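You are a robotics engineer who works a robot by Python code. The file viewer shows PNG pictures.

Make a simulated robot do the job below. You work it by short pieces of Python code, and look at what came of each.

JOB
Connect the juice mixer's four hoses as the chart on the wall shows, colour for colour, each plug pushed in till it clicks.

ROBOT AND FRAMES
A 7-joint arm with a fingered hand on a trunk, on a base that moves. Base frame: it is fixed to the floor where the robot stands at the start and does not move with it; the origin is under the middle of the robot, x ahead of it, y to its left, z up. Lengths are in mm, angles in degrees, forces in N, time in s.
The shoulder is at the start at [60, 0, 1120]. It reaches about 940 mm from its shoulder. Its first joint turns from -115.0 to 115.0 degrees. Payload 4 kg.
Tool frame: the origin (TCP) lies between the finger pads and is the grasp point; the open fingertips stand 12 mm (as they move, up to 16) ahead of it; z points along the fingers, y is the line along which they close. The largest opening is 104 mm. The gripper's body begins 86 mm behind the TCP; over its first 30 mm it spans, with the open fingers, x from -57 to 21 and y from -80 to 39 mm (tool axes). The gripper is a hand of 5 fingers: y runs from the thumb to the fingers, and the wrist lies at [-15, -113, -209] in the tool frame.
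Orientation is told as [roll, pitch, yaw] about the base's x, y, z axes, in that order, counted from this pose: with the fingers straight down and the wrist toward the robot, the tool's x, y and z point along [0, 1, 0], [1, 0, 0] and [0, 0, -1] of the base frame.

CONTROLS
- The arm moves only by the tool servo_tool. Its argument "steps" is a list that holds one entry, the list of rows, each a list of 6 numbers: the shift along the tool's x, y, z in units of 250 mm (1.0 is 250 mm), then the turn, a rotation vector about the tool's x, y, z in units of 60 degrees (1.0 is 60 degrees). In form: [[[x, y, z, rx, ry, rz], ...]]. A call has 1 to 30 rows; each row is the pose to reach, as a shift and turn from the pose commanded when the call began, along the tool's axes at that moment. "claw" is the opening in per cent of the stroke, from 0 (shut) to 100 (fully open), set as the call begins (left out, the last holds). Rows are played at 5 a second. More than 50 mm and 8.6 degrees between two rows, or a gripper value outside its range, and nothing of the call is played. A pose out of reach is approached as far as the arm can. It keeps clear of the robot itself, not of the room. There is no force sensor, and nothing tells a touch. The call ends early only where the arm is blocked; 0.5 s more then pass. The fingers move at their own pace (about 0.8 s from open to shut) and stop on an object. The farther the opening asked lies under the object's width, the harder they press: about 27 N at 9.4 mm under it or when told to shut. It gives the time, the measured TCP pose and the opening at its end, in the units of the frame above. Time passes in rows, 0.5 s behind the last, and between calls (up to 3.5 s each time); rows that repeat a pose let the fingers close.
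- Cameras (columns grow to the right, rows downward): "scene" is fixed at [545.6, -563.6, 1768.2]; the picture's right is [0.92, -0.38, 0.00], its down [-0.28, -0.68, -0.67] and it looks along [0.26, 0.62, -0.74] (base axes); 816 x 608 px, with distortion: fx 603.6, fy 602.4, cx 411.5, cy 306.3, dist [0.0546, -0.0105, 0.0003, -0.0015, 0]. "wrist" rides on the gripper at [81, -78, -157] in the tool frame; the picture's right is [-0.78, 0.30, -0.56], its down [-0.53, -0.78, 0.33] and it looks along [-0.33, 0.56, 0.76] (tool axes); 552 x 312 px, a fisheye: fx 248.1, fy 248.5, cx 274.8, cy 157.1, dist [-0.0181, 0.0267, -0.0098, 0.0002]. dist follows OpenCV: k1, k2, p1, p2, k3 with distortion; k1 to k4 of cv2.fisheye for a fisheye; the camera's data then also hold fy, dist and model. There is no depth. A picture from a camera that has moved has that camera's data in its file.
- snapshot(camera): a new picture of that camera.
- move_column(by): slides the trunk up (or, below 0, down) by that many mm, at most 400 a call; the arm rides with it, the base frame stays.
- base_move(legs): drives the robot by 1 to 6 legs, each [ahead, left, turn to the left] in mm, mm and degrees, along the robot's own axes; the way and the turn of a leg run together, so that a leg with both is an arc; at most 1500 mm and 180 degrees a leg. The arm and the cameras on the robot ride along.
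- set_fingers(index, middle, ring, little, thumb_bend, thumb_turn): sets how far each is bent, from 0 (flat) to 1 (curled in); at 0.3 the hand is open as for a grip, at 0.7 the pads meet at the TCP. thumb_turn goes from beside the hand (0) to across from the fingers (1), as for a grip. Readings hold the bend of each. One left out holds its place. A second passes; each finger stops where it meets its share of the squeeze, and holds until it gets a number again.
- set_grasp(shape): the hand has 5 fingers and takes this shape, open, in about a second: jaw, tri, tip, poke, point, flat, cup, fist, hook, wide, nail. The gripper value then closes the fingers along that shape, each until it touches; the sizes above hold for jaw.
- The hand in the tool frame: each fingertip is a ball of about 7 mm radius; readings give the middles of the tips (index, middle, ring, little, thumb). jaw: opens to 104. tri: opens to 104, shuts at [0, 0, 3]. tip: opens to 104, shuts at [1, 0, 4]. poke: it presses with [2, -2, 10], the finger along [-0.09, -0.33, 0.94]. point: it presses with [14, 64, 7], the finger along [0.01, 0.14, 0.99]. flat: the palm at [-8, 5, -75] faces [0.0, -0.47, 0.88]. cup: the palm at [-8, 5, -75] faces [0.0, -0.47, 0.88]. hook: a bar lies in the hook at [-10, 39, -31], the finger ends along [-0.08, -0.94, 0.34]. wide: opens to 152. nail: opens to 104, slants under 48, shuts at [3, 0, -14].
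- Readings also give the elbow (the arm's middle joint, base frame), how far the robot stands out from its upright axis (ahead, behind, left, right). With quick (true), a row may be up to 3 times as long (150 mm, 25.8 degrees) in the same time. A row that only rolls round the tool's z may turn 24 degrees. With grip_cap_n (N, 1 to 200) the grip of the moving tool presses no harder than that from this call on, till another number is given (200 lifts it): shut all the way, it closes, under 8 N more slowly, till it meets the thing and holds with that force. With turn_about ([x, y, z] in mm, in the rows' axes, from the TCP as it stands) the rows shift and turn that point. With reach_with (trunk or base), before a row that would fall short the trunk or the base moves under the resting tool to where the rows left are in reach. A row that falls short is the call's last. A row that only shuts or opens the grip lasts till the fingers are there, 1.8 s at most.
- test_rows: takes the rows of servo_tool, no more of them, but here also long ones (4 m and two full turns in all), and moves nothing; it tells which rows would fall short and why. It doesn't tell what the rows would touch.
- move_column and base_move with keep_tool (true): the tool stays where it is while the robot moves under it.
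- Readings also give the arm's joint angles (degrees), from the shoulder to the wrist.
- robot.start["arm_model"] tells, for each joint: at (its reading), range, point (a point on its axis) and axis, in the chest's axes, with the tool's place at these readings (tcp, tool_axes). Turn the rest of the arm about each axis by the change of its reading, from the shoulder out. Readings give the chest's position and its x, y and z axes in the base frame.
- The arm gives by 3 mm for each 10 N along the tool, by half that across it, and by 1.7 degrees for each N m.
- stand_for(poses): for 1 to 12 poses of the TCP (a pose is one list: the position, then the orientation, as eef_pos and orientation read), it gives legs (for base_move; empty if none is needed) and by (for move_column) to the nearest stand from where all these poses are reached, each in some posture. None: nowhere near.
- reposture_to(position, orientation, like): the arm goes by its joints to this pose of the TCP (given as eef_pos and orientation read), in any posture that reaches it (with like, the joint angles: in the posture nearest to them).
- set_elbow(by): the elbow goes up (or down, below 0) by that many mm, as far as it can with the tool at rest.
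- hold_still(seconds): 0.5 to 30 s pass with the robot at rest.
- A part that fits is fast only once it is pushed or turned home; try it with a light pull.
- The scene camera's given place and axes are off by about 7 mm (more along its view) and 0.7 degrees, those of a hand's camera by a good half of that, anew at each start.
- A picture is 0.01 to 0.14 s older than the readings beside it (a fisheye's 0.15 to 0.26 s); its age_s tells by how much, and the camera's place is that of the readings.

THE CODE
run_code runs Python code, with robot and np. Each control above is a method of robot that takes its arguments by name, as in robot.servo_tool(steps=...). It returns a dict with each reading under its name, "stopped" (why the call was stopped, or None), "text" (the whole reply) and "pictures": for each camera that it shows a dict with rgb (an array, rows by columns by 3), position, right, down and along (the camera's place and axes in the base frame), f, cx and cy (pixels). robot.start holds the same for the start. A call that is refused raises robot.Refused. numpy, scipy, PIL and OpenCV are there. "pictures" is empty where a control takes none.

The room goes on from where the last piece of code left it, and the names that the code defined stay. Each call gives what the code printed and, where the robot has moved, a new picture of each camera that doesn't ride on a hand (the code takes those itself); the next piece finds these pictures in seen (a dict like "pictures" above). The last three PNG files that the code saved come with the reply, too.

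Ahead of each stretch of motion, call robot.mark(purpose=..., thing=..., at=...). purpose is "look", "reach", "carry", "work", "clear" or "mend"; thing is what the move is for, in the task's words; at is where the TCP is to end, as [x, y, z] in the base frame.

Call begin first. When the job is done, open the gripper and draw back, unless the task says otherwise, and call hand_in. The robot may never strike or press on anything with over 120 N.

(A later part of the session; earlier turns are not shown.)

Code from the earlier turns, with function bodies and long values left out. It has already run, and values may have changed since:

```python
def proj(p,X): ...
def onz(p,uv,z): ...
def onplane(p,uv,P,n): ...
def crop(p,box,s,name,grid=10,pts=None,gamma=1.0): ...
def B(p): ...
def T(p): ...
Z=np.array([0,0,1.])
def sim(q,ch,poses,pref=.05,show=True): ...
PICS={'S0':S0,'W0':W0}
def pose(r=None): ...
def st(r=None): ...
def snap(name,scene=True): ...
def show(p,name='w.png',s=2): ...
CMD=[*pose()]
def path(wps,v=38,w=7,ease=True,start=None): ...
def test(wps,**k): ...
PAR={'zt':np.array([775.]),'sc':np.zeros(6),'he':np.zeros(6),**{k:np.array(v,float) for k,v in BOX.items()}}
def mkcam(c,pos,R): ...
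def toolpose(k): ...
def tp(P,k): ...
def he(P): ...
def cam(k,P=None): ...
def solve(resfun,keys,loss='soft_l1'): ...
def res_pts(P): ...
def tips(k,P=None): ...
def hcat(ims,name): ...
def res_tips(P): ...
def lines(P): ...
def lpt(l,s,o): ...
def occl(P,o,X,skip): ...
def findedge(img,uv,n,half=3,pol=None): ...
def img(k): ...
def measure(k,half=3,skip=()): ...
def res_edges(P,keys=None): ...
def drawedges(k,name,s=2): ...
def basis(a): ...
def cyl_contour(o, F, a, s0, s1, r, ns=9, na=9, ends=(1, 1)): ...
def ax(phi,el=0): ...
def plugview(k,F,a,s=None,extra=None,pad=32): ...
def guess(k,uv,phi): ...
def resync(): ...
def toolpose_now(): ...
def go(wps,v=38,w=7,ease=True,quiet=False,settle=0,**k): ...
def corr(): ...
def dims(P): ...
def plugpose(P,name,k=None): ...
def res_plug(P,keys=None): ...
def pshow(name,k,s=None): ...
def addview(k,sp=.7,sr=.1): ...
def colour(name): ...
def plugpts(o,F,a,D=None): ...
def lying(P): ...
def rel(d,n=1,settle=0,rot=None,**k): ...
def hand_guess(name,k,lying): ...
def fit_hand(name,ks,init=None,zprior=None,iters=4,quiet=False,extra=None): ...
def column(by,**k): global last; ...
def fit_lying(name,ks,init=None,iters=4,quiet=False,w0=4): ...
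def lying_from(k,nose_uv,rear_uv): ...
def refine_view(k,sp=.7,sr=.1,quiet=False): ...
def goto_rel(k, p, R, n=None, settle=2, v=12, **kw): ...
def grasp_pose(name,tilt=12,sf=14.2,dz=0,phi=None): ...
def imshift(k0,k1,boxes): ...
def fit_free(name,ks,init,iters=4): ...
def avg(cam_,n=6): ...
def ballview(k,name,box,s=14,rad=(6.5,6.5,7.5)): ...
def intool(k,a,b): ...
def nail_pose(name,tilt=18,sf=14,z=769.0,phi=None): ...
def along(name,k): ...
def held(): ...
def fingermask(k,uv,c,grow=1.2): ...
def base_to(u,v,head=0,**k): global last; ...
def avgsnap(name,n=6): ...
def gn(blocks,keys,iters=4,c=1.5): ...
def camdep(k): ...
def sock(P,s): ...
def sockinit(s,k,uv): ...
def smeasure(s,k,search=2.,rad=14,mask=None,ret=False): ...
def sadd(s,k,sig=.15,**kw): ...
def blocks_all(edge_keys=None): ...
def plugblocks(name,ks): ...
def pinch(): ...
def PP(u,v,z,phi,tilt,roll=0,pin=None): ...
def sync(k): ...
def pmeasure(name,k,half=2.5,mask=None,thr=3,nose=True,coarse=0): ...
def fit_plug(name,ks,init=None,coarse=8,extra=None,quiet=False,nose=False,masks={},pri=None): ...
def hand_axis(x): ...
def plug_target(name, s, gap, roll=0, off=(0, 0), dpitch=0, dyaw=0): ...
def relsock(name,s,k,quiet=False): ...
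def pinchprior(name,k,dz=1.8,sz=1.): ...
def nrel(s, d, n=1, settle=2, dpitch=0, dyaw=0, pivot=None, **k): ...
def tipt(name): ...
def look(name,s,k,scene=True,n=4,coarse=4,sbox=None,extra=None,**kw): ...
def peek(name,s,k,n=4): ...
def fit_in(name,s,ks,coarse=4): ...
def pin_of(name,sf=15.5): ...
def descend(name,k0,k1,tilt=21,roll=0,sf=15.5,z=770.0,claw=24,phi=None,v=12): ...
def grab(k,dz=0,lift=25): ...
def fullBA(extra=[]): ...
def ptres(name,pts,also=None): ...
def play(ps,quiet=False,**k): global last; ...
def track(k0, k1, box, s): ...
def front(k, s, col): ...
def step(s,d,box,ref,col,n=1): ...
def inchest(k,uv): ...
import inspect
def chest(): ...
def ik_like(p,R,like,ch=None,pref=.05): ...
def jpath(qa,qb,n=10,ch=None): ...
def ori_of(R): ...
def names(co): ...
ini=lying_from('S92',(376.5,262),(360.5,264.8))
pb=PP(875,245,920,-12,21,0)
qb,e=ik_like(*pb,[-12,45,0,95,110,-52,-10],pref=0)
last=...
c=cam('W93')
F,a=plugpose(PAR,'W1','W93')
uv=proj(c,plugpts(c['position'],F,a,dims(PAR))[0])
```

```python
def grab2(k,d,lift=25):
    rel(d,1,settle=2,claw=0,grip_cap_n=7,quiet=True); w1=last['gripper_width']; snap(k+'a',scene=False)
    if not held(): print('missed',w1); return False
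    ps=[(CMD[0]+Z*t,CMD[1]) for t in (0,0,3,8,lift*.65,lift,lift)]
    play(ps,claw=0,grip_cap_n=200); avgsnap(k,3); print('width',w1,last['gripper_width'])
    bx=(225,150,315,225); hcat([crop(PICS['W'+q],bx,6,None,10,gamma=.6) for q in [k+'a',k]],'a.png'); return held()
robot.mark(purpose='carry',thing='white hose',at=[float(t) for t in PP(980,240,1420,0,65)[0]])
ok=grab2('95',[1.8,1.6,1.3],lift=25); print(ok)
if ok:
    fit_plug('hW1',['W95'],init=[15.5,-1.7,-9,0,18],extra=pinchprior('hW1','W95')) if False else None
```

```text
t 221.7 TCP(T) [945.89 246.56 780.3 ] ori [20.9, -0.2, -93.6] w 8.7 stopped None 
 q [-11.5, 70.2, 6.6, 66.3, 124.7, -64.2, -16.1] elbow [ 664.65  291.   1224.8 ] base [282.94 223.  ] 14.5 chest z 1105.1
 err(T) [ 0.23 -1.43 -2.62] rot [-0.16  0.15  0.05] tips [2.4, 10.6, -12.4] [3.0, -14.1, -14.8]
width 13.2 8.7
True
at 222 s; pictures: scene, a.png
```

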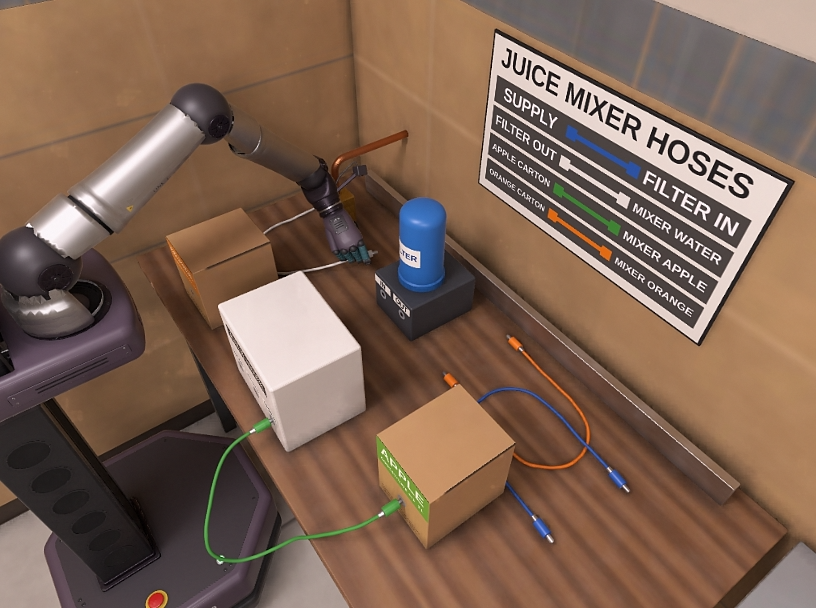

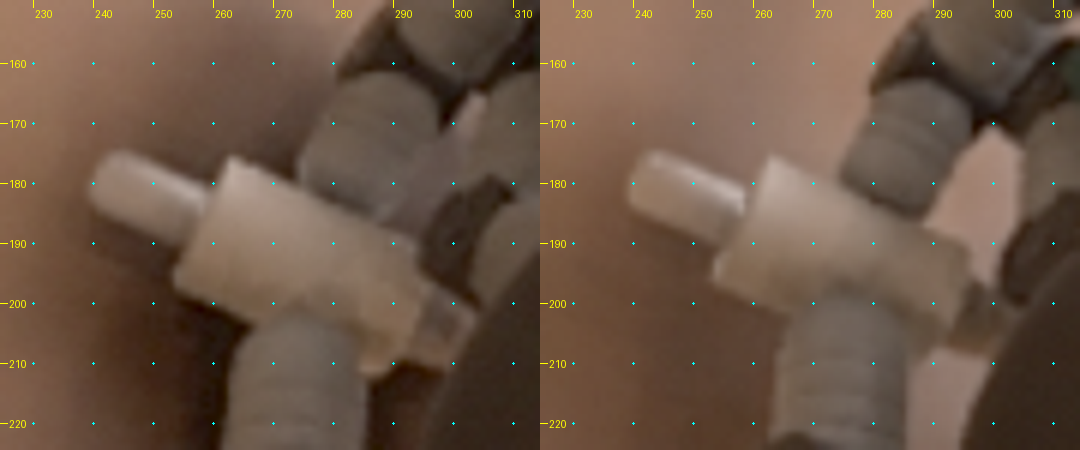

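```python
try:
    fit_plug('hW1',['W95'],init=[15.5,-1.7,-9,0,18],extra=pinchprior('hW1','W95'))
except Exception as e: print('fit',repr(e))
wps=[PP(900,265,860,-12,28),PP(840,320,1020,-5,48),PP(805,385,1230,0,65),PP(805,385,1330,0,68),PP(830,350,1420,0,68)]
sim(np.array(last['joint angles']),chest(),[(str(i),*w_) for i,w_ in enumerate(wps)],pref=.03)
test(wps); go(wps,v=30,w=5,settle=3)
avgsnap('96',3); show(PICS['W96'],'w.png',2); show(PICS['S96'],'s.png',2)
```

```text
hW1 [ 16.64   6.29 -13.46  15.67  29.95] sd [0.82 0.96 1.49 1.77 3.05] rms [0.43] n [12]
0 q [-11.  57.  12.  86. 112. -62.  -2.] err 0.0 0.0 elbow [ 632.  285. 1297.] wrist [ 819.  398. 1024.]
1 q [-20.  32.  14. 107. 103. -68.  16.] err 0.0 0.0 elbow [ 521.  292. 1400.] wrist [ 694.  446. 1137.]
2 q [-25.  13.  22. 104. 102. -81.   8.] err 0.0 0.0 elbow [ 416.  257. 1446.] wrist [ 621.  498. 1296.]
3 q [-21.   8.  25.  94. 103. -84.  -4.] err 0.0 0.0 elbow [ 389.  241. 1452.] wrist [ 618.  498. 1387.]
4 q [-16.   6.  25.  81. 106. -82. -20.] err 0.0 0.0 elbow [ 379.  234. 1453.] wrist [ 643.  463. 1477.]
20 rows: every row is in reach
fingertips at the last pose, as now bent (base frame): [[732.0, 519.0, 1418.0], [683.0, 521.0, 1425.0], [671.0, 521.0, 1411.0], [662.0, 520.0, 1402.0], [724.0, 543.0, 1419.0]]
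t 228.0 TCP(T) [ 843.47  348.97 1409.8 ] ori [68.0, -0.2, -76.9] w 8.6 stopped None 
 q [-34.5, 5.3, 3.5, 81.1, 108.0, -79.9, -20.7] elbow [ 372.75  241.56 1459.1 ] base [282.94 223.  ] 14.5 chest z 1105.4
 err(T) [ 1.09 -0.43 -2.39] rot [-0.2   0.   -0.25] tips [2.4, 10.6, -12.4] [3.0, -14.1, -14.8]
at 229 s; pictures: scene, w.png, s.png
```

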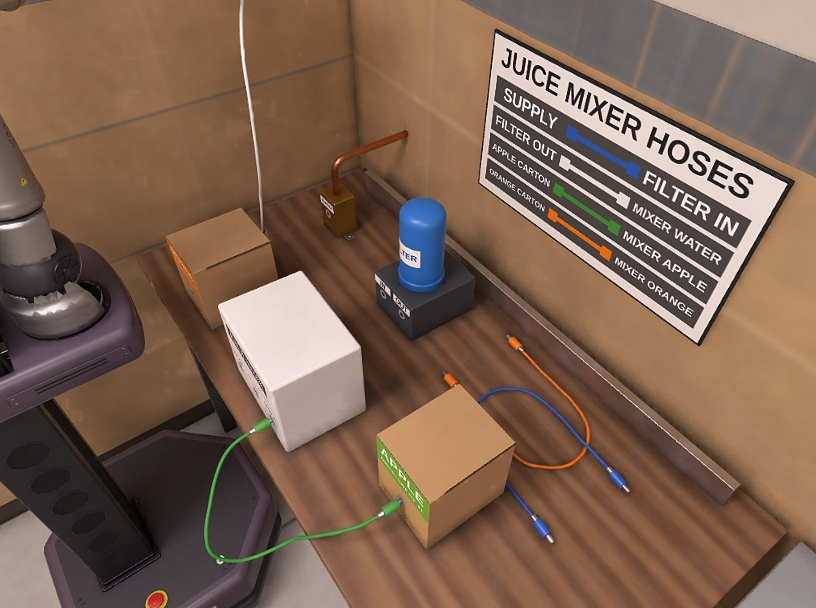

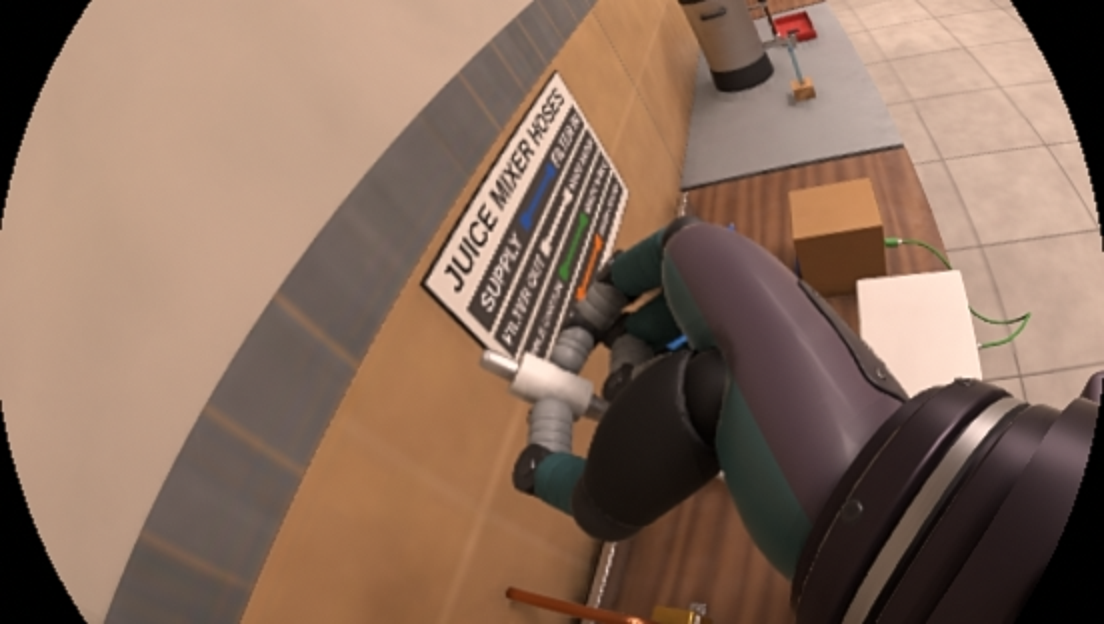

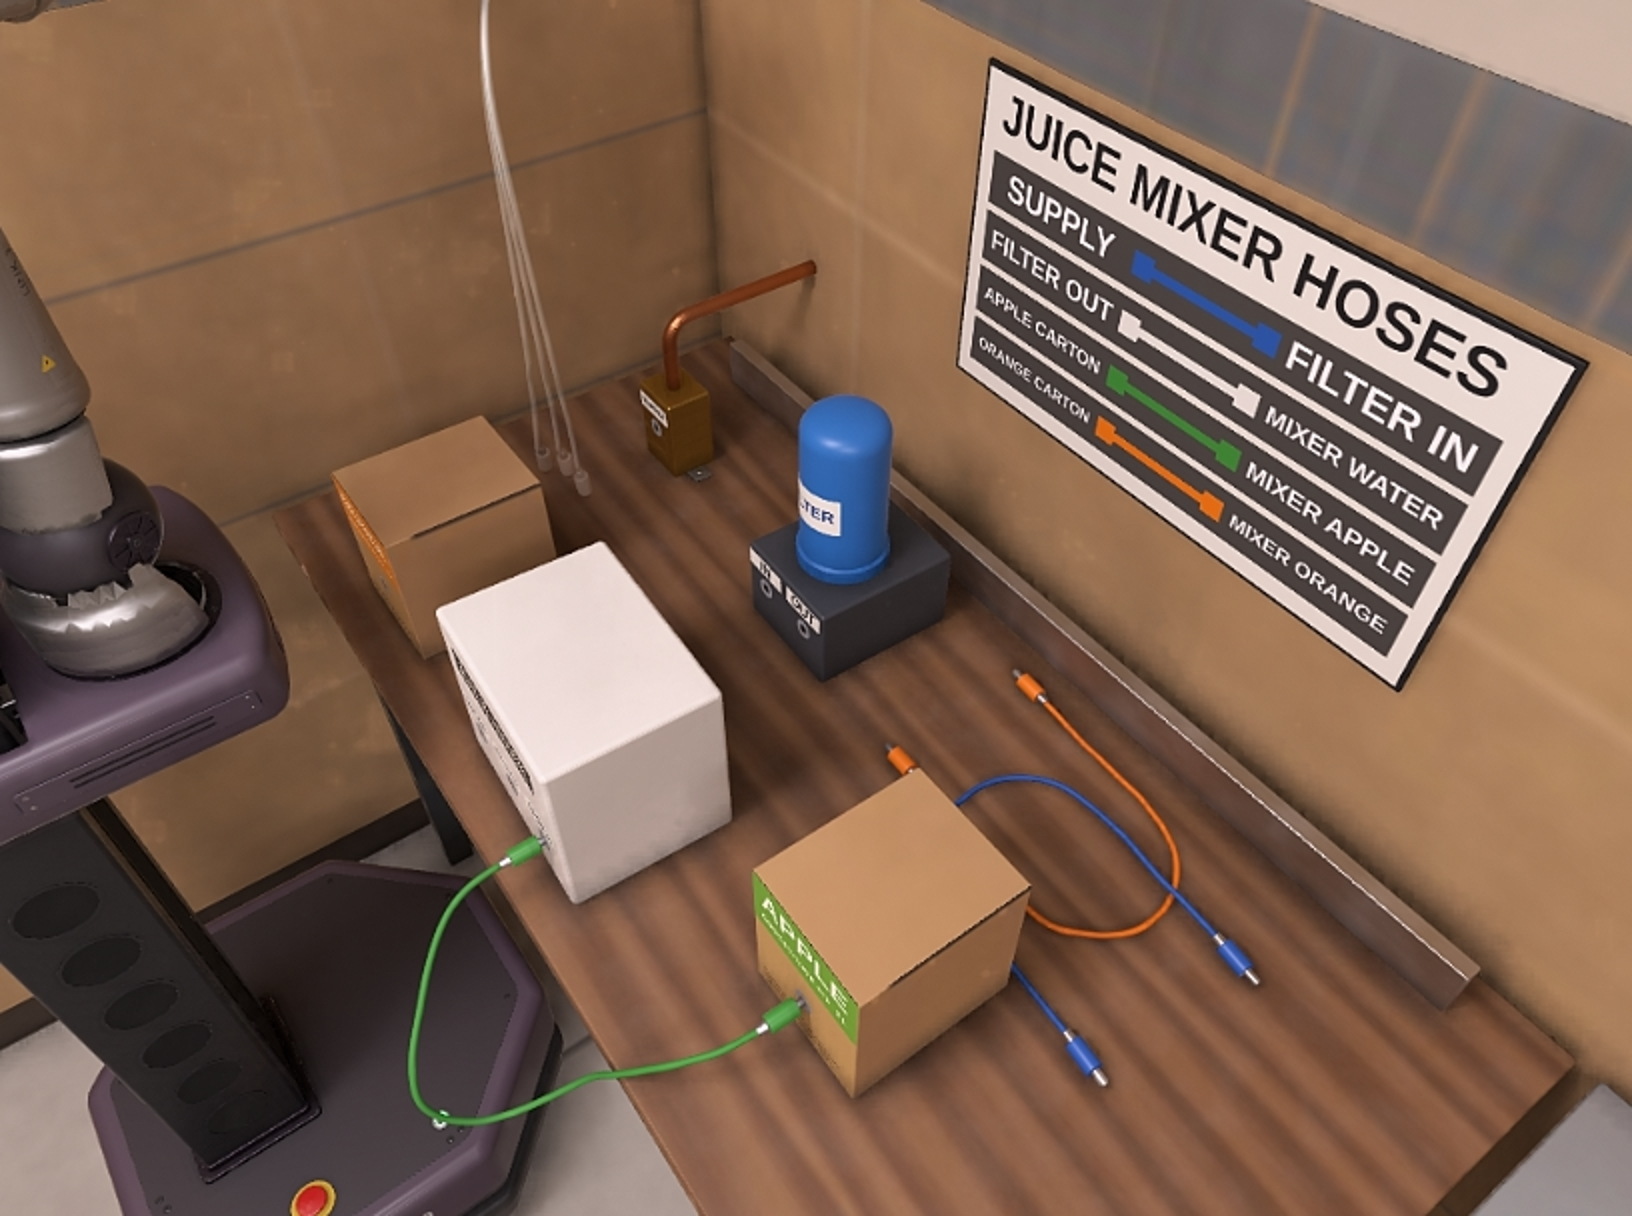

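```python
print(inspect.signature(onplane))
c=cam('S96')
def on_v(c,uv,v):
    a=T(onz(c,uv,700)); b=T(onz(c,uv,1300)); t=(v-a[1])/(b[1]-a[1]); return a+(b-a)*t
for uv in [(272,235),(283,238),(293,249)]: print([np.round(on_v(c,uv,v)) for v in (325,350,375)])
snap('97'); crop(PICS['S97'],(220,150,340,270),6,'a.png',20)
hcat([crop(PICS[k],(225,150,315,225),6,None,10,gamma=.7) for k in ('W95','W97')],'b.png'); st()
```

```text
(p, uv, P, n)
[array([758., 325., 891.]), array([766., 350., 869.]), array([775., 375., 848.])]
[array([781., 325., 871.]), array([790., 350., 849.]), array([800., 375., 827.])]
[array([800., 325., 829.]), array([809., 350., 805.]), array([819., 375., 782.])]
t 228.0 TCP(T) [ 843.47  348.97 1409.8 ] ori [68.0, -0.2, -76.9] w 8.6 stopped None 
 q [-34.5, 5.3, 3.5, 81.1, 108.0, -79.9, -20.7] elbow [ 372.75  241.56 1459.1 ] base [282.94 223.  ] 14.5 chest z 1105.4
at 233 s; pictures: a.png, b.png
```

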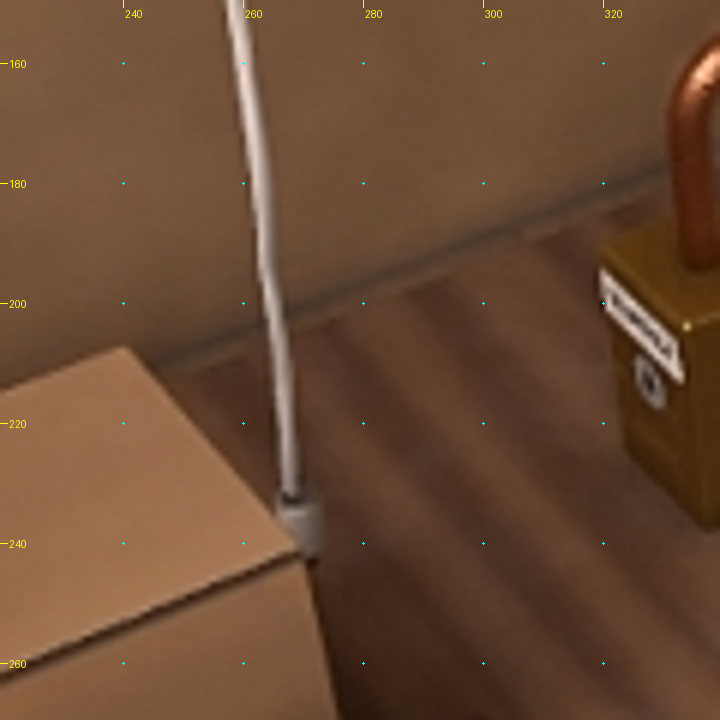

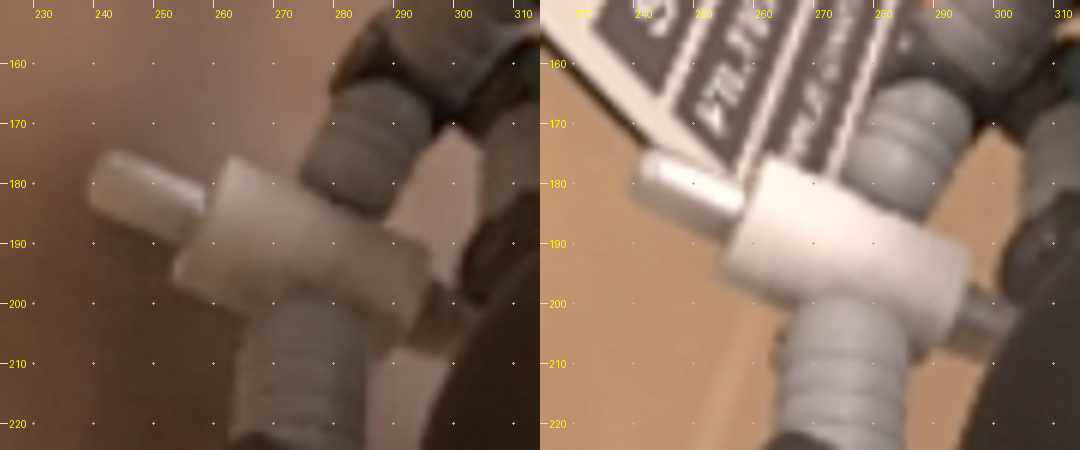

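```python
robot.mark(purpose='carry',thing='white hose (lay its free plug between filter and supply)',at=[float(t) for t in PP(780,212,1160,0,50)[0]])
w1=[PP(915,285,1415,0,68),PP(1005,235,1395,0,68)]
w2=[PP(1005,232,1350,0,68),PP(985,230,1318,0,66),PP(900,222,1260,0,60),PP(780,212,1160,0,50)]
test(w1+w2)
ps=path(w1,v=18,w=4); ps+=path(w2,v=20,w=4,start=ps[-1]); print(len(ps))
play(ps[:30]) if len(ps)>30 else None
play(ps[30:] if len(ps)>30 else ps)
avgsnap('98',2); crop(PICS['S98'],(240,150,440,320),5,'a.png',20)
```

```text
17 rows: every row is in reach
fingertips at the last pose, as now bent (base frame): [[715.0, 373.0, 1157.0], [670.0, 376.0, 1178.0], [654.0, 375.0, 1170.0], [643.0, 374.0, 1163.0], [707.0, 397.0, 1159.0]]
33
t 240.8 TCP(T) [ 820.26  213.06 1176.1 ] ori [52.4, 0.2, -77.0] w 8.7 stopped None 
 q [-23.2, 1.6, -5.3, 116.4, 107.6, -54.3, -9.6] elbow [ 352.09  226.42 1453.7 ] base [282.94 223.  ] 14.5 chest z 1105.8
 err(T) [-0.41 -0.75 -1.01] rot [ 0.2   0.25 -0.35] tips [2.4, 10.6, -12.4] [3.0, -14.1, -14.8]
t 241.8 TCP(T) [ 788.75  209.34 1146.6 ] ori [50.1, 0.0, -77.0] w 8.7 stopped None 
 q [-23.7, -0.7, -4.5, 122.8, 107.2, -54.6, -7.1] elbow [ 341.37  220.64 1457.1 ] base [282.94 223.  ] 14.5 chest z 1105.8
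 err(T) [-0.61 -2.06 -2.15] rot [-0.   -0.1  -0.35] tips [2.4, 10.6, -12.4] [3.0, -14.1, -14.8]
at 242 s; pictures: scene, a.png
```

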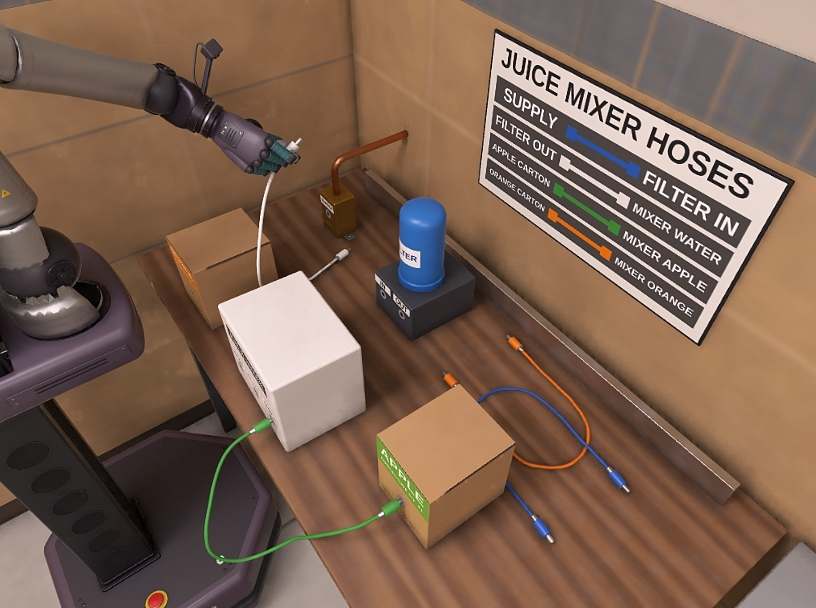

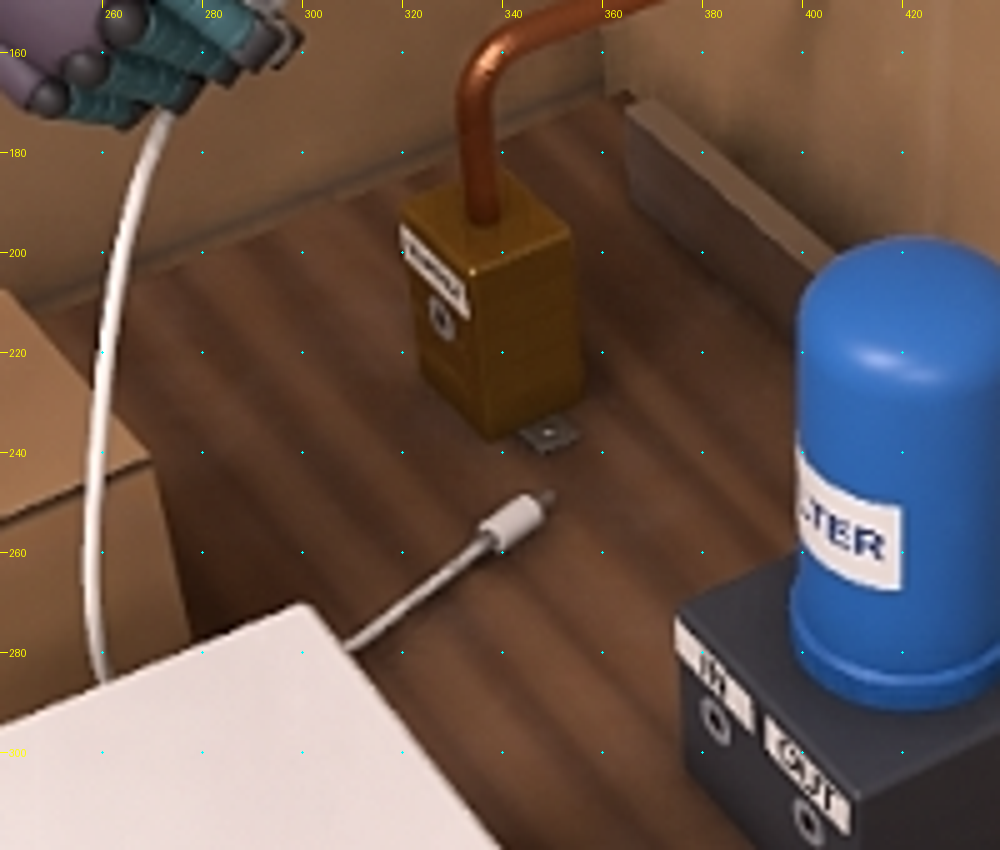

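```python
ini=lying_from('S98',(350.3,248.3),(337,257)); fit_plug('W2',['S98'],init=ini,coarse=3)
fit_plug('hW1',['W98'],init=[16.5,-1.7,-10,0,18],extra=pinchprior('hW1','W98'),coarse=3)
print({k:PAR[k] for k in PAR if k[0]=='h'})
ims=[]
for k,bx,s in (('W98',(225,150,315,225),7),('S98',(275,128,315,168),13)):
    c=cam(k); F,a=plugpose(PAR,'hW1',k); ims.append(crop(c,bx,s,None,10,proj(c,plugpts(c['position'],F,a,dims(PAR))[0]),gamma=.9))
hcat(ims,'a.png')
def chest_at(u,v,z=None):
    cp,cR=chest(); b=np.array([*last['robot x, y, heading'][:2],0]); d=B([u,v,0])-b
    return cp+np.array([d[0],d[1],0 if z is None else z-cp[2]]),cR
qn=np.array(last['joint angles'])
for bu,bv in ((20,200),(70,200)):
    q1=sim(qn,chest(),[('low',*PP(770,205,1040,0,35))],pref=.03)
    ch=chest_at(bu,bv); print(bu,bv)
    sim(q1,ch,[('a',*PP(470,170,960,0,25,8)),('b',*PP(480,110,860,-2,19,15)),('c',*PP(510,90,818,-2,18,20))],pref=.03)
```

```text
W2 [924.1  306.14 771.43  15.62  -0.09] sd [0.68 0.79 0.4  2.63 0.99] rms [0.22] n [30]
hW1 [18.58 -1.5  -9.39  3.11 18.49] sd [0.45 0.55 0.89 1.68 2.9 ] rms [0.28] n [15]
{'he': array([-0.55, -2.51, -1.75,  0.08, -0.17,  0.33]), 'hG': array([14.57, -1.47, -7.9 , -1.66, 12.97]), 'hG9': array([ 16.15,  -4.85,   6.08, -11.21,   0.56]), 'hG21': array([ 19.24,  -1.4 , -12.89,  -5.19,   8.1 ]), 'hG25': array([ 20.74,  -3.54, -16.53,  -5.27,   5.42]), 'hG26': array([ 21.36,  -1.9 , -13.96,   1.08,  13.59]), 'hG27': array([ 19.71,  -1.04, -14.23,  -1.37,   2.94]), 'hG39': array([ 18.76,  -1.23, -19.26,  -4.  , -11.17]), 'hW1': array([18.58, -1.5 , -9.39,  3.11, 18.49])}
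low q [-14.  13.   2. 125. 109. -49.  -8.] err 0.0 0.0 elbow [ 419.  244. 1447.] wrist [ 644.  318. 1189.]
20 200
a q [ -5.  18.   6. 130. 111. -38. -10.] err 0.0 0.0 elbow [ 190.  213. 1439.] wrist [ 372.  258. 1143.]
b q [  6.  36.   0. 125.  96. -22.  -4.] err 0.0 0.0 elbow [ 284.  184. 1391.] wrist [ 402.  176. 1062.]
c q [ 12.  44.   1. 117.  95. -16.  -8.] err 0.0 0.0 elbow [ 321.  153. 1356.] wrist [ 435.  137. 1026.]
low q [-14.  13.   2. 125. 109. -49.  -8.] err 0.0 0.0 elbow [ 419.  244. 1447.] wrist [ 644.  318. 1189.]
70 200
a q [ -7.  12.   6. 138. 109. -38.  -5.] err 0.0 0.0 elbow [ 206.  212. 1448.] wrist [ 372.  258. 1143.]
b q [  3.  33.  -4. 134.  81. -20.  13.] err 0.0 0.0 elbow [ 319.  195. 1401.] wrist [ 402.  176. 1062.]
c q [  6.  42.  -7. 126.  67. -12.  22.] err 0.0 0.0 elbow [ 365.  180. 1366.] wrist [ 435.  137. 1026.]
at 242 s; pictures: a.png
```

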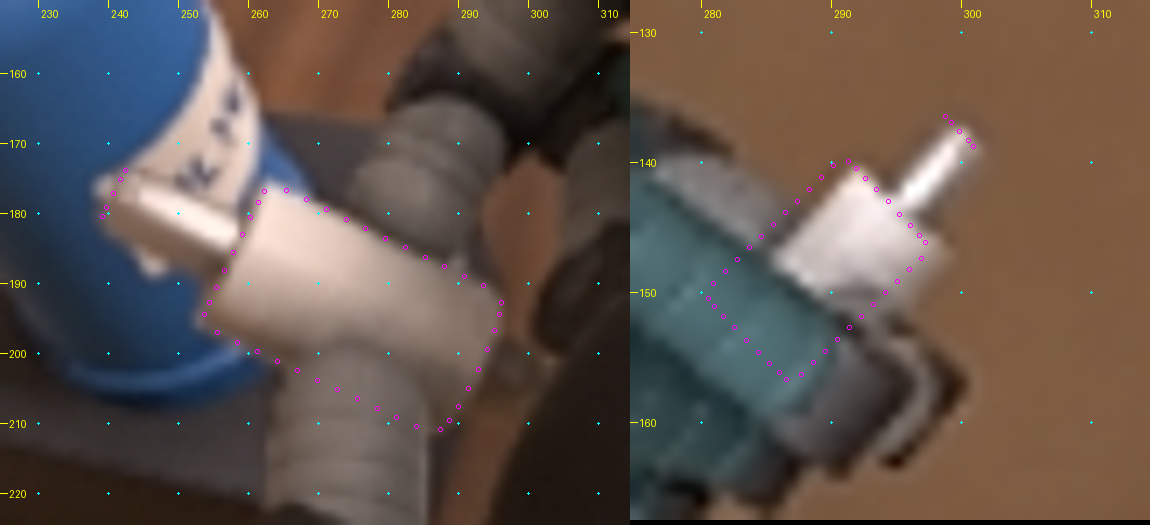

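```python
pt,Rt=plug_target('hW1','MW',15,20)
robot.mark(purpose='carry',thing='white hose plug to MIXER WATER',at=[float(t) for t in pt])
wps=[PP(755,212,1045,0,35)]
test(wps); go(wps,v=32,w=5)
base_to(50,205,14.4); resync()
avgsnap('99',2); show(PICS['W99'],'w.png',2)
wps=[PP(470,185,985,0,28,4),PP(465,130,880,-2,21,14),plug_target('hW1','MW',18,20)]
test(wps); print(T(pt))
```

```text
5 rows: every row is in reach
fingertips at the last pose, as now bent (base frame): [[690.0, 368.0, 1042.0], [653.0, 372.0, 1073.0], [635.0, 370.0, 1069.0], [622.0, 369.0, 1066.0], [683.0, 392.0, 1044.0]]
t 243.8 TCP(T) [ 761.52  208.91 1027.8 ] ori [35.0, -0.1, -77.0] w 8.7 stopped None 
 q [-22.4, 10.8, -4.2, 126.8, 111.3, -49.9, -7.5] elbow [ 402.46  249.82 1445.2 ] base [282.94 223.  ] 14.5 chest z 1105.8
 err(T) [ 0.39 -2.49 -3.91] rot [-0.1   0.   -0.35] tips [2.4, 10.6, -12.4] [3.0, -14.1, -14.8]
t 245.9 TCP(T) [ 512.98  303.25 1027.5 ] ori [35.0, -0.3, -63.3] w 8.7 stopped None 
 q [-22.4, 10.7, -4.2, 126.8, 111.3, -50.0, -7.5] elbow [ 159.61  258.12 1451.4 ] base [ 47.22 202.88] 28.0 chest z 1105.3
11 rows: every row is in reach
fingertips at the last pose, as now bent (base frame): [[479.0, 196.0, 812.0], [454.0, 188.0, 854.0], [436.0, 185.0, 855.0], [423.0, 184.0, 856.0], [472.0, 218.0, 823.0]]
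[514.94  94.65 803.69]
at 246 s; pictures: scene, w.png
```

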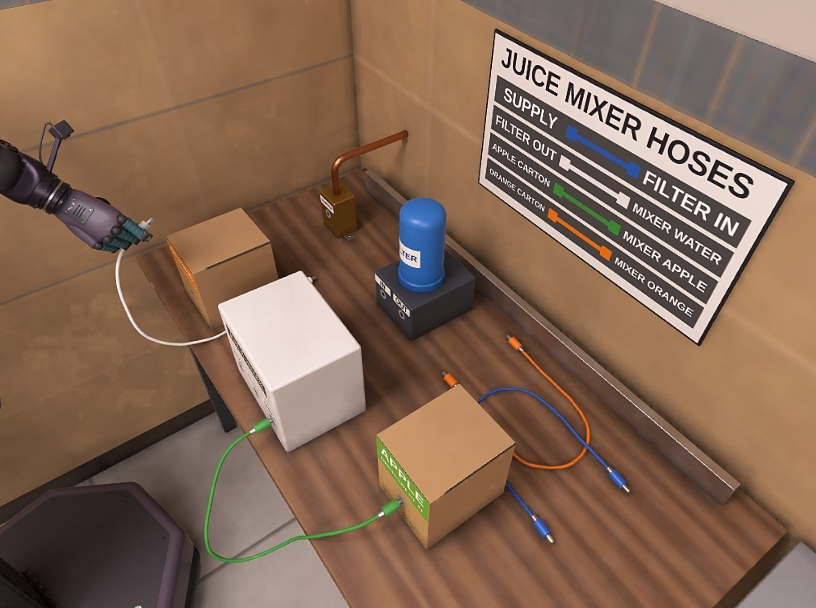

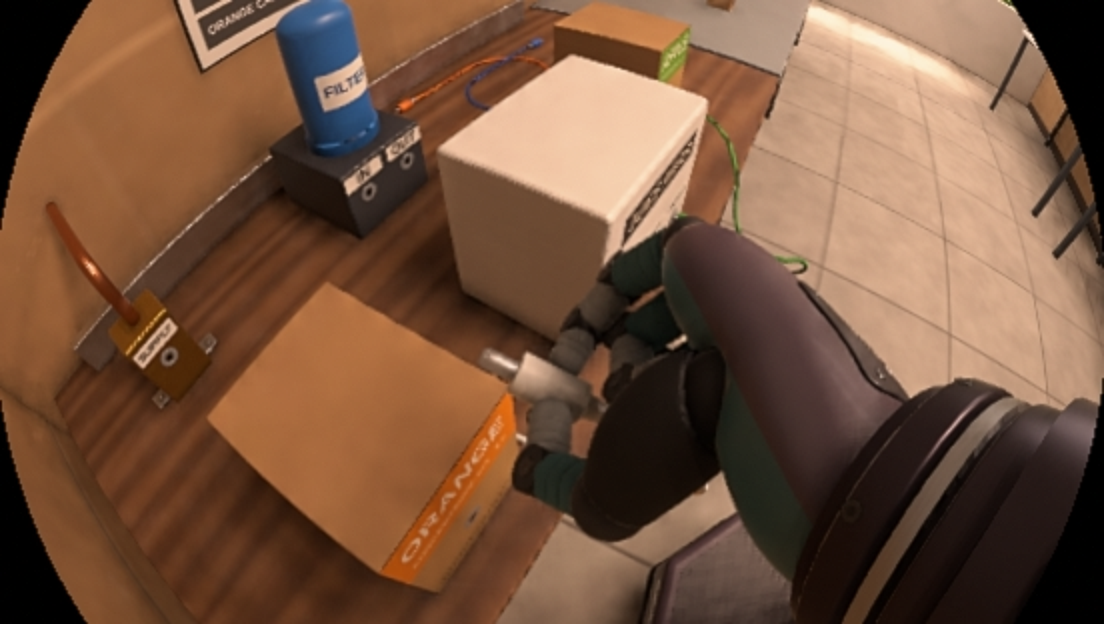

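```python
crop(PICS['S99'],(290,260,340,300),16,'a.png',10)
c=cam('S99'); print([np.round(T(onz(c,uv,771))) for uv in [(317,277),(311,281)]])
refine_view('W99'); cw=cam('W99'); print(proj(cw,B([820,250,771])))
crop(PICS['W99'],(150,120,250,190),9,'b.png',10)
print(proj(cw,sock(PAR,'OC')),proj(cw,sock(PAR,'IN')),proj(cw,sock(PAR,'OUT')),proj(cw,sock(PAR,'SUP')))
```

```text
[array([823., 267., 771.]), array([805., 264., 771.])]
W99 d [ 0.28 -0.5   0.13  0.23 -0.08  0.03] 144 0.09
[165.94 164.07]
[235.05 257.67] [183.72  96.  ] [202.91  80.25] [ 84.32 178.46]
at 246 s; pictures: a.png, b.png
```

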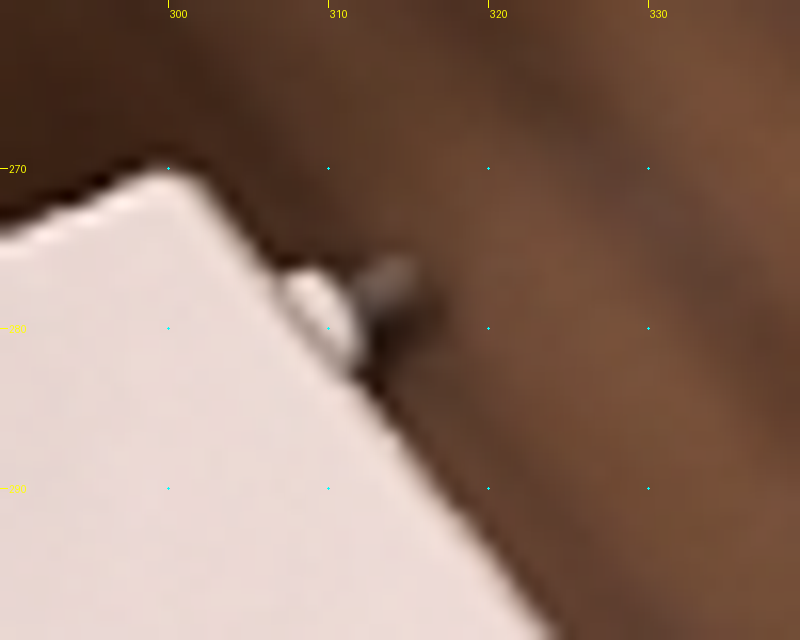

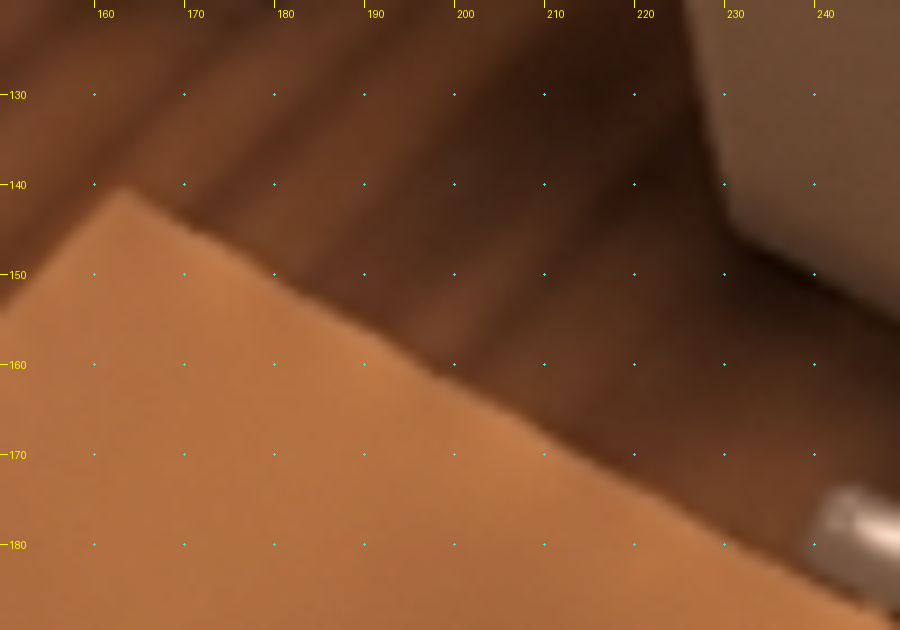

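```python
for s in ('OC','IN','OUT','SUP'):
    try: sadd(s,'W99',sig=.25)
    except Exception as e: print(s,repr(e))
sync('W99')
wps=[PP(495,225,975,5,28,4),PP(492,135,875,0,21,14),plug_target('hW1','MW',16,20)]
sim(np.array(last['joint angles']),chest(),[(str(i),*w_) for i,w_ in enumerate(wps)],pref=.03)
test(wps); go(wps,v=28,w=5,settle=2)
o=peek('hW1','MW','100'); show(PICS['W100'],'w.png',2)
```

```text
OC W99 [235.98 258.09] shift [0.92 0.42] misfit 0.26
IN W99 [184.02  95.49] shift [ 0.31 -0.52] misfit 0.26
OUT W99 [203.14  79.79] shift [ 0.22 -0.46] misfit 0.38
SUP W99 [ 84.2  177.84] shift [-0.12 -0.61] misfit 0.19
0 q [ -8.  17.  -3. 130. 110. -41.  -6.] err 0.0 0.0 elbow [ 199.  257. 1440.] wrist [ 380.  316. 1146.]
1 q [  8.  32. -11. 129.  93. -18.   2.] err 0.0 0.0 elbow [ 291.  240. 1401.] wrist [ 406.  202. 1073.]
2 q [ 21.  44.  -9. 121.  61.  -9.  25.] err 0.0 0.0 elbow [ 346.  191. 1358.] wrist [ 429.  134. 1023.]
10 rows: every row is in reach
fingertips at the last pose, as now bent (base frame): [[480.0, 196.0, 813.0], [455.0, 188.0, 855.0], [437.0, 185.0, 856.0], [425.0, 184.0, 857.0], [474.0, 218.0, 823.0]]
t 249.8 TCP(T) [513.62  94.15 805.4 ] ori [19.5, 19.8, -75.7] w 8.7 stopped None 
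 q [20.5, 43.5, -9.6, 121.5, 60.7, -8.9, 25.2] elbow [ 343.66  193.48 1358.2 ] base [ 46.91 202.85] 28.0 chest z 1106.3
 err(T) [-0.32 -0.54  1.71] rot [-0.17  0.11 -0.11] tips [2.4, 10.6, -12.4] [3.0, -14.1, -14.8]
nose tip rel. socket: depth -16.4 left -0.9 up 1.3 | yaw -0.2 pitch -0.1
at 250 s; pictures: scene, a.png, w.png
```

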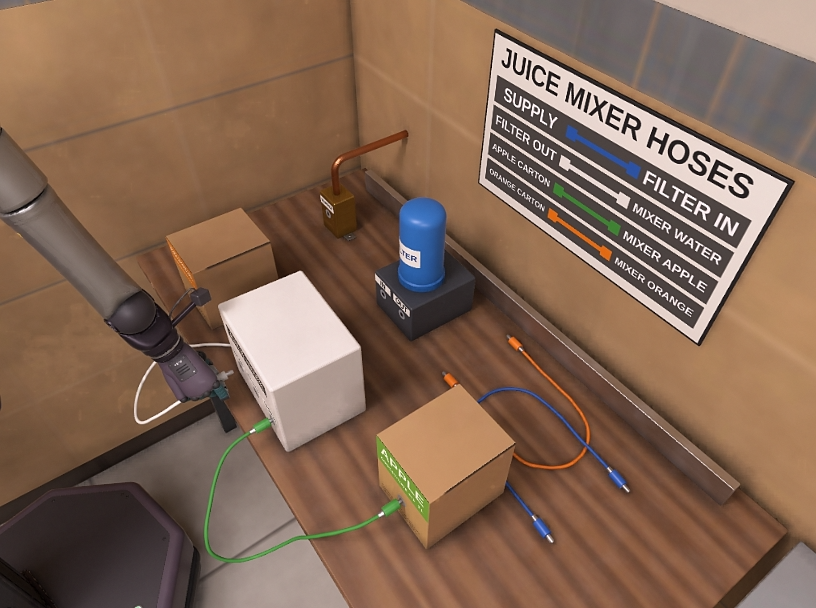

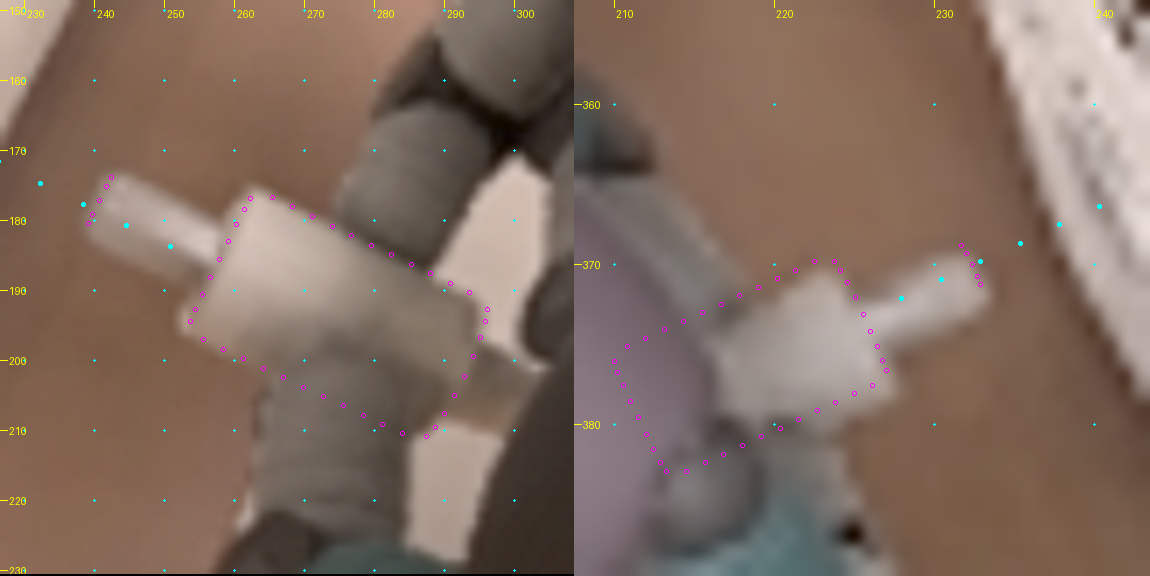

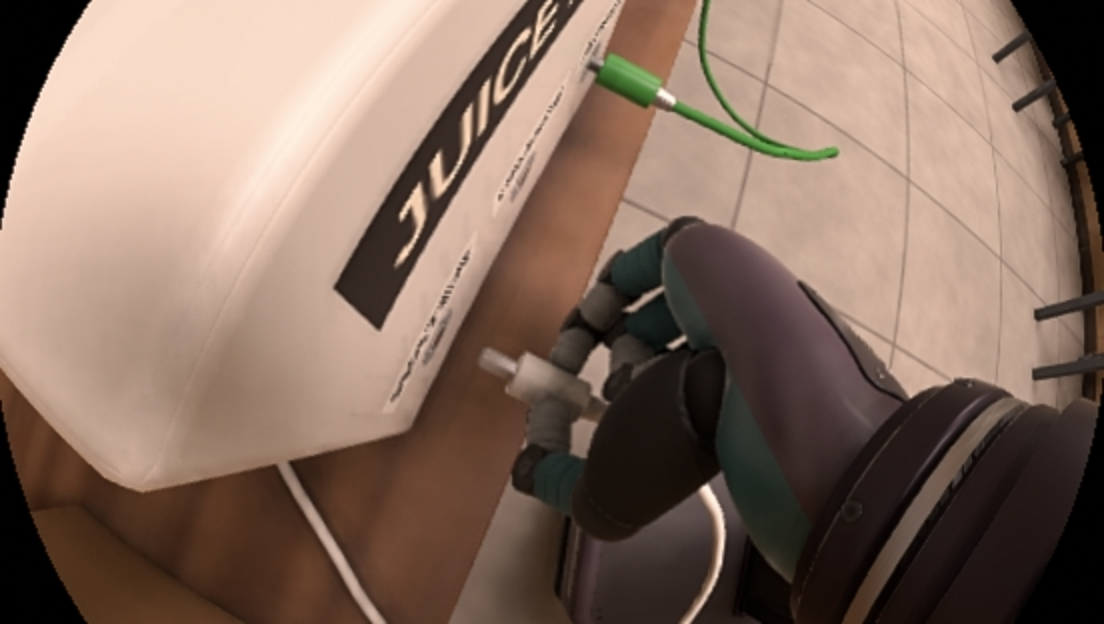

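```python
crop(PICS['S100'],(120,250,340,440),5,'a.png',20)
crop(PICS['W100'],(100,200,400,312),4,'b.png',20,gamma=.7)
cw=cam('W100'); print([np.round(T(onz(cw,uv,766))) for uv in [(140,232),(155,256),(172,283),(190,310)]])
cs=cam('S100'); print([np.round(T(onz(cs,uv,766))) for uv in [(230,345),(215,344),(200,344),(180,348),(160,358)]])
```

```text
[array([612., 174., 766.]), array([590., 188., 766.]), array([565., 206., 766.]), array([539., 225., 766.])]
[array([574., 198., 766.]), array([549., 218., 766.]), array([524., 236., 766.]), array([486., 250., 766.]), array([443., 248., 766.])]
at 250 s; pictures: a.png, b.png
```

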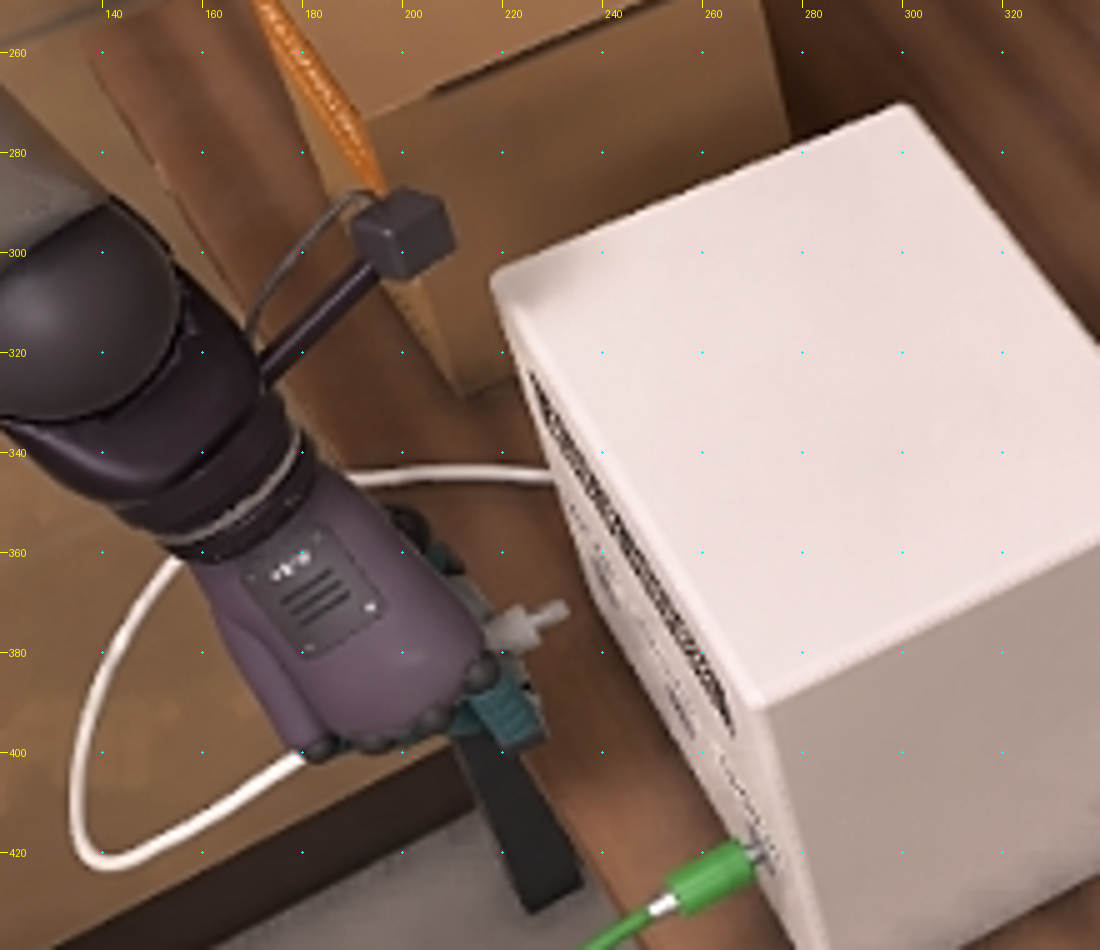

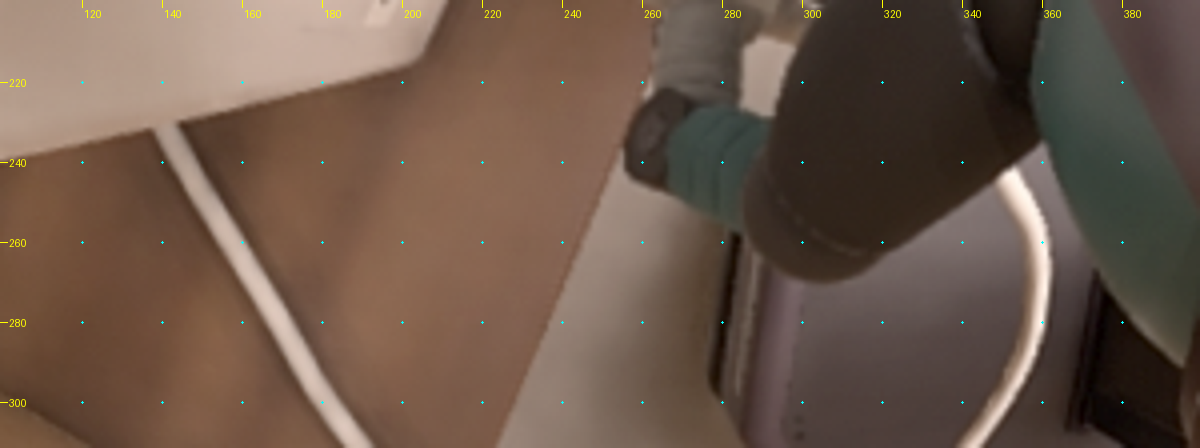

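```python
from scipy.interpolate import splprep, splev
sp=np.array([(180,401),(170,408),(160,414),(150,420),(142,422.3),(136.5,419),(134.8,410),(136,396),(140,383),(146,372),(154,362.5),(170,351),(190,345.5),(210,344),(230,345)],float)
tck,_=splprep(sp.T,s=1); S=np.array(splev(np.linspace(0,1,300),tck)).T
def rayT(c,uv):
    a=np.array(c['position'],float); b=onz(c,uv,600); d=(b-a)/np.linalg.norm(b-a); return a,d
for uv in [(351.5,243),(357,252),(360,264),(359,278),(354,293),(342,311)]:
    a,d=rayT(cw,uv); ts=np.arange(100,500,1.); X=a+np.outer(ts,d); pu=proj(cs,X)
    D=np.linalg.norm(pu[:,None]-S[None],axis=2).min(1)
    idx=[i for i in range(1,len(ts)-1) if D[i]<1.2 and D[i]<=D[i-1] and D[i]<=D[i+1]]
    print(uv,[(np.round(T(X[i])),np.round(pu[i])) for i in idx])
F,a=plugpose(PAR,'hW1','W100'); print('rear',T(F-a*26.6))
```

```text
(351.5, 243) [(array([426., 103., 787.]), array([175., 405.]))]
(357, 252) [(array([411., 109., 777.]), array([167., 409.]))]
(360, 264) [(array([483., 114., 910.]), array([185., 346.])), (array([391., 121., 759.]), array([158., 415.]))]
(359, 278) [(array([478., 120., 906.]), array([182., 347.])), (array([371., 138., 735.]), array([148., 421.]))]
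(354, 293) [(array([473., 128., 899.]), array([179., 348.])), (array([358., 161., 718.]), array([140., 421.]))]
(342, 311) [(array([467., 142., 886.]), array([174., 349.])), (array([355., 192., 704.]), array([135., 415.]))]
rear [501.3   91.45 819.76]
at 250 s; pictures: none, as the robot has not moved
```

```python
robot.mark(purpose='mend',thing='white hose (lift its free plug out of the gap)',at=[float(t) for t in PP(860,212,1420,0,68)[0]])
wps=[PP(495,150,885,0,25,10),PP(505,203,1010,0,42,0),PP(610,205,1230,0,62),PP(710,205,1400,0,68),PP(860,212,1420,0,68)]
sim(np.array(last['joint angles']),chest(),[(str(i),*w_) for i,w_ in enumerate(wps)],pref=.03)
test(wps); print(len(path(wps,v=32,w=5)))
```

```text
0 q [ -9.  34. -23. 131.  88. -17.  17.] err 0.0 0.0 elbow [ 285.  297. 1396.] wrist [ 397.  232. 1071.]
1 q [-20.  16. -15. 134.  97. -45.  16.] err 0.0 0.0 elbow [ 186.  273. 1443.] wrist [ 362.  316. 1143.]
2 q [-11.   4.  -9. 112. 100. -52.  -2.] err 0.0 0.0 elbow [ 127.  227. 1456.] wrist [ 430.  318. 1306.]
3 q [ -3.  13.  -5.  76. 114. -54. -29.] err 0.0 0.0 elbow [ 181.  241. 1447.] wrist [ 523.  318. 1457.]
4 q [  6.  46.   9.  24. 117. -63. -49.] err 0.0 0.0 elbow [ 354.  255. 1352.] wrist [ 673.  325. 1477.]
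24 rows: every row is in reach
fingertips at the last pose, as now bent (base frame): [[793.0, 395.0, 1420.0], [744.0, 397.0, 1427.0], [731.0, 396.0, 1413.0], [723.0, 396.0, 1404.0], [785.0, 419.0, 1420.0]]
28
at 250 s; pictures: scene
```

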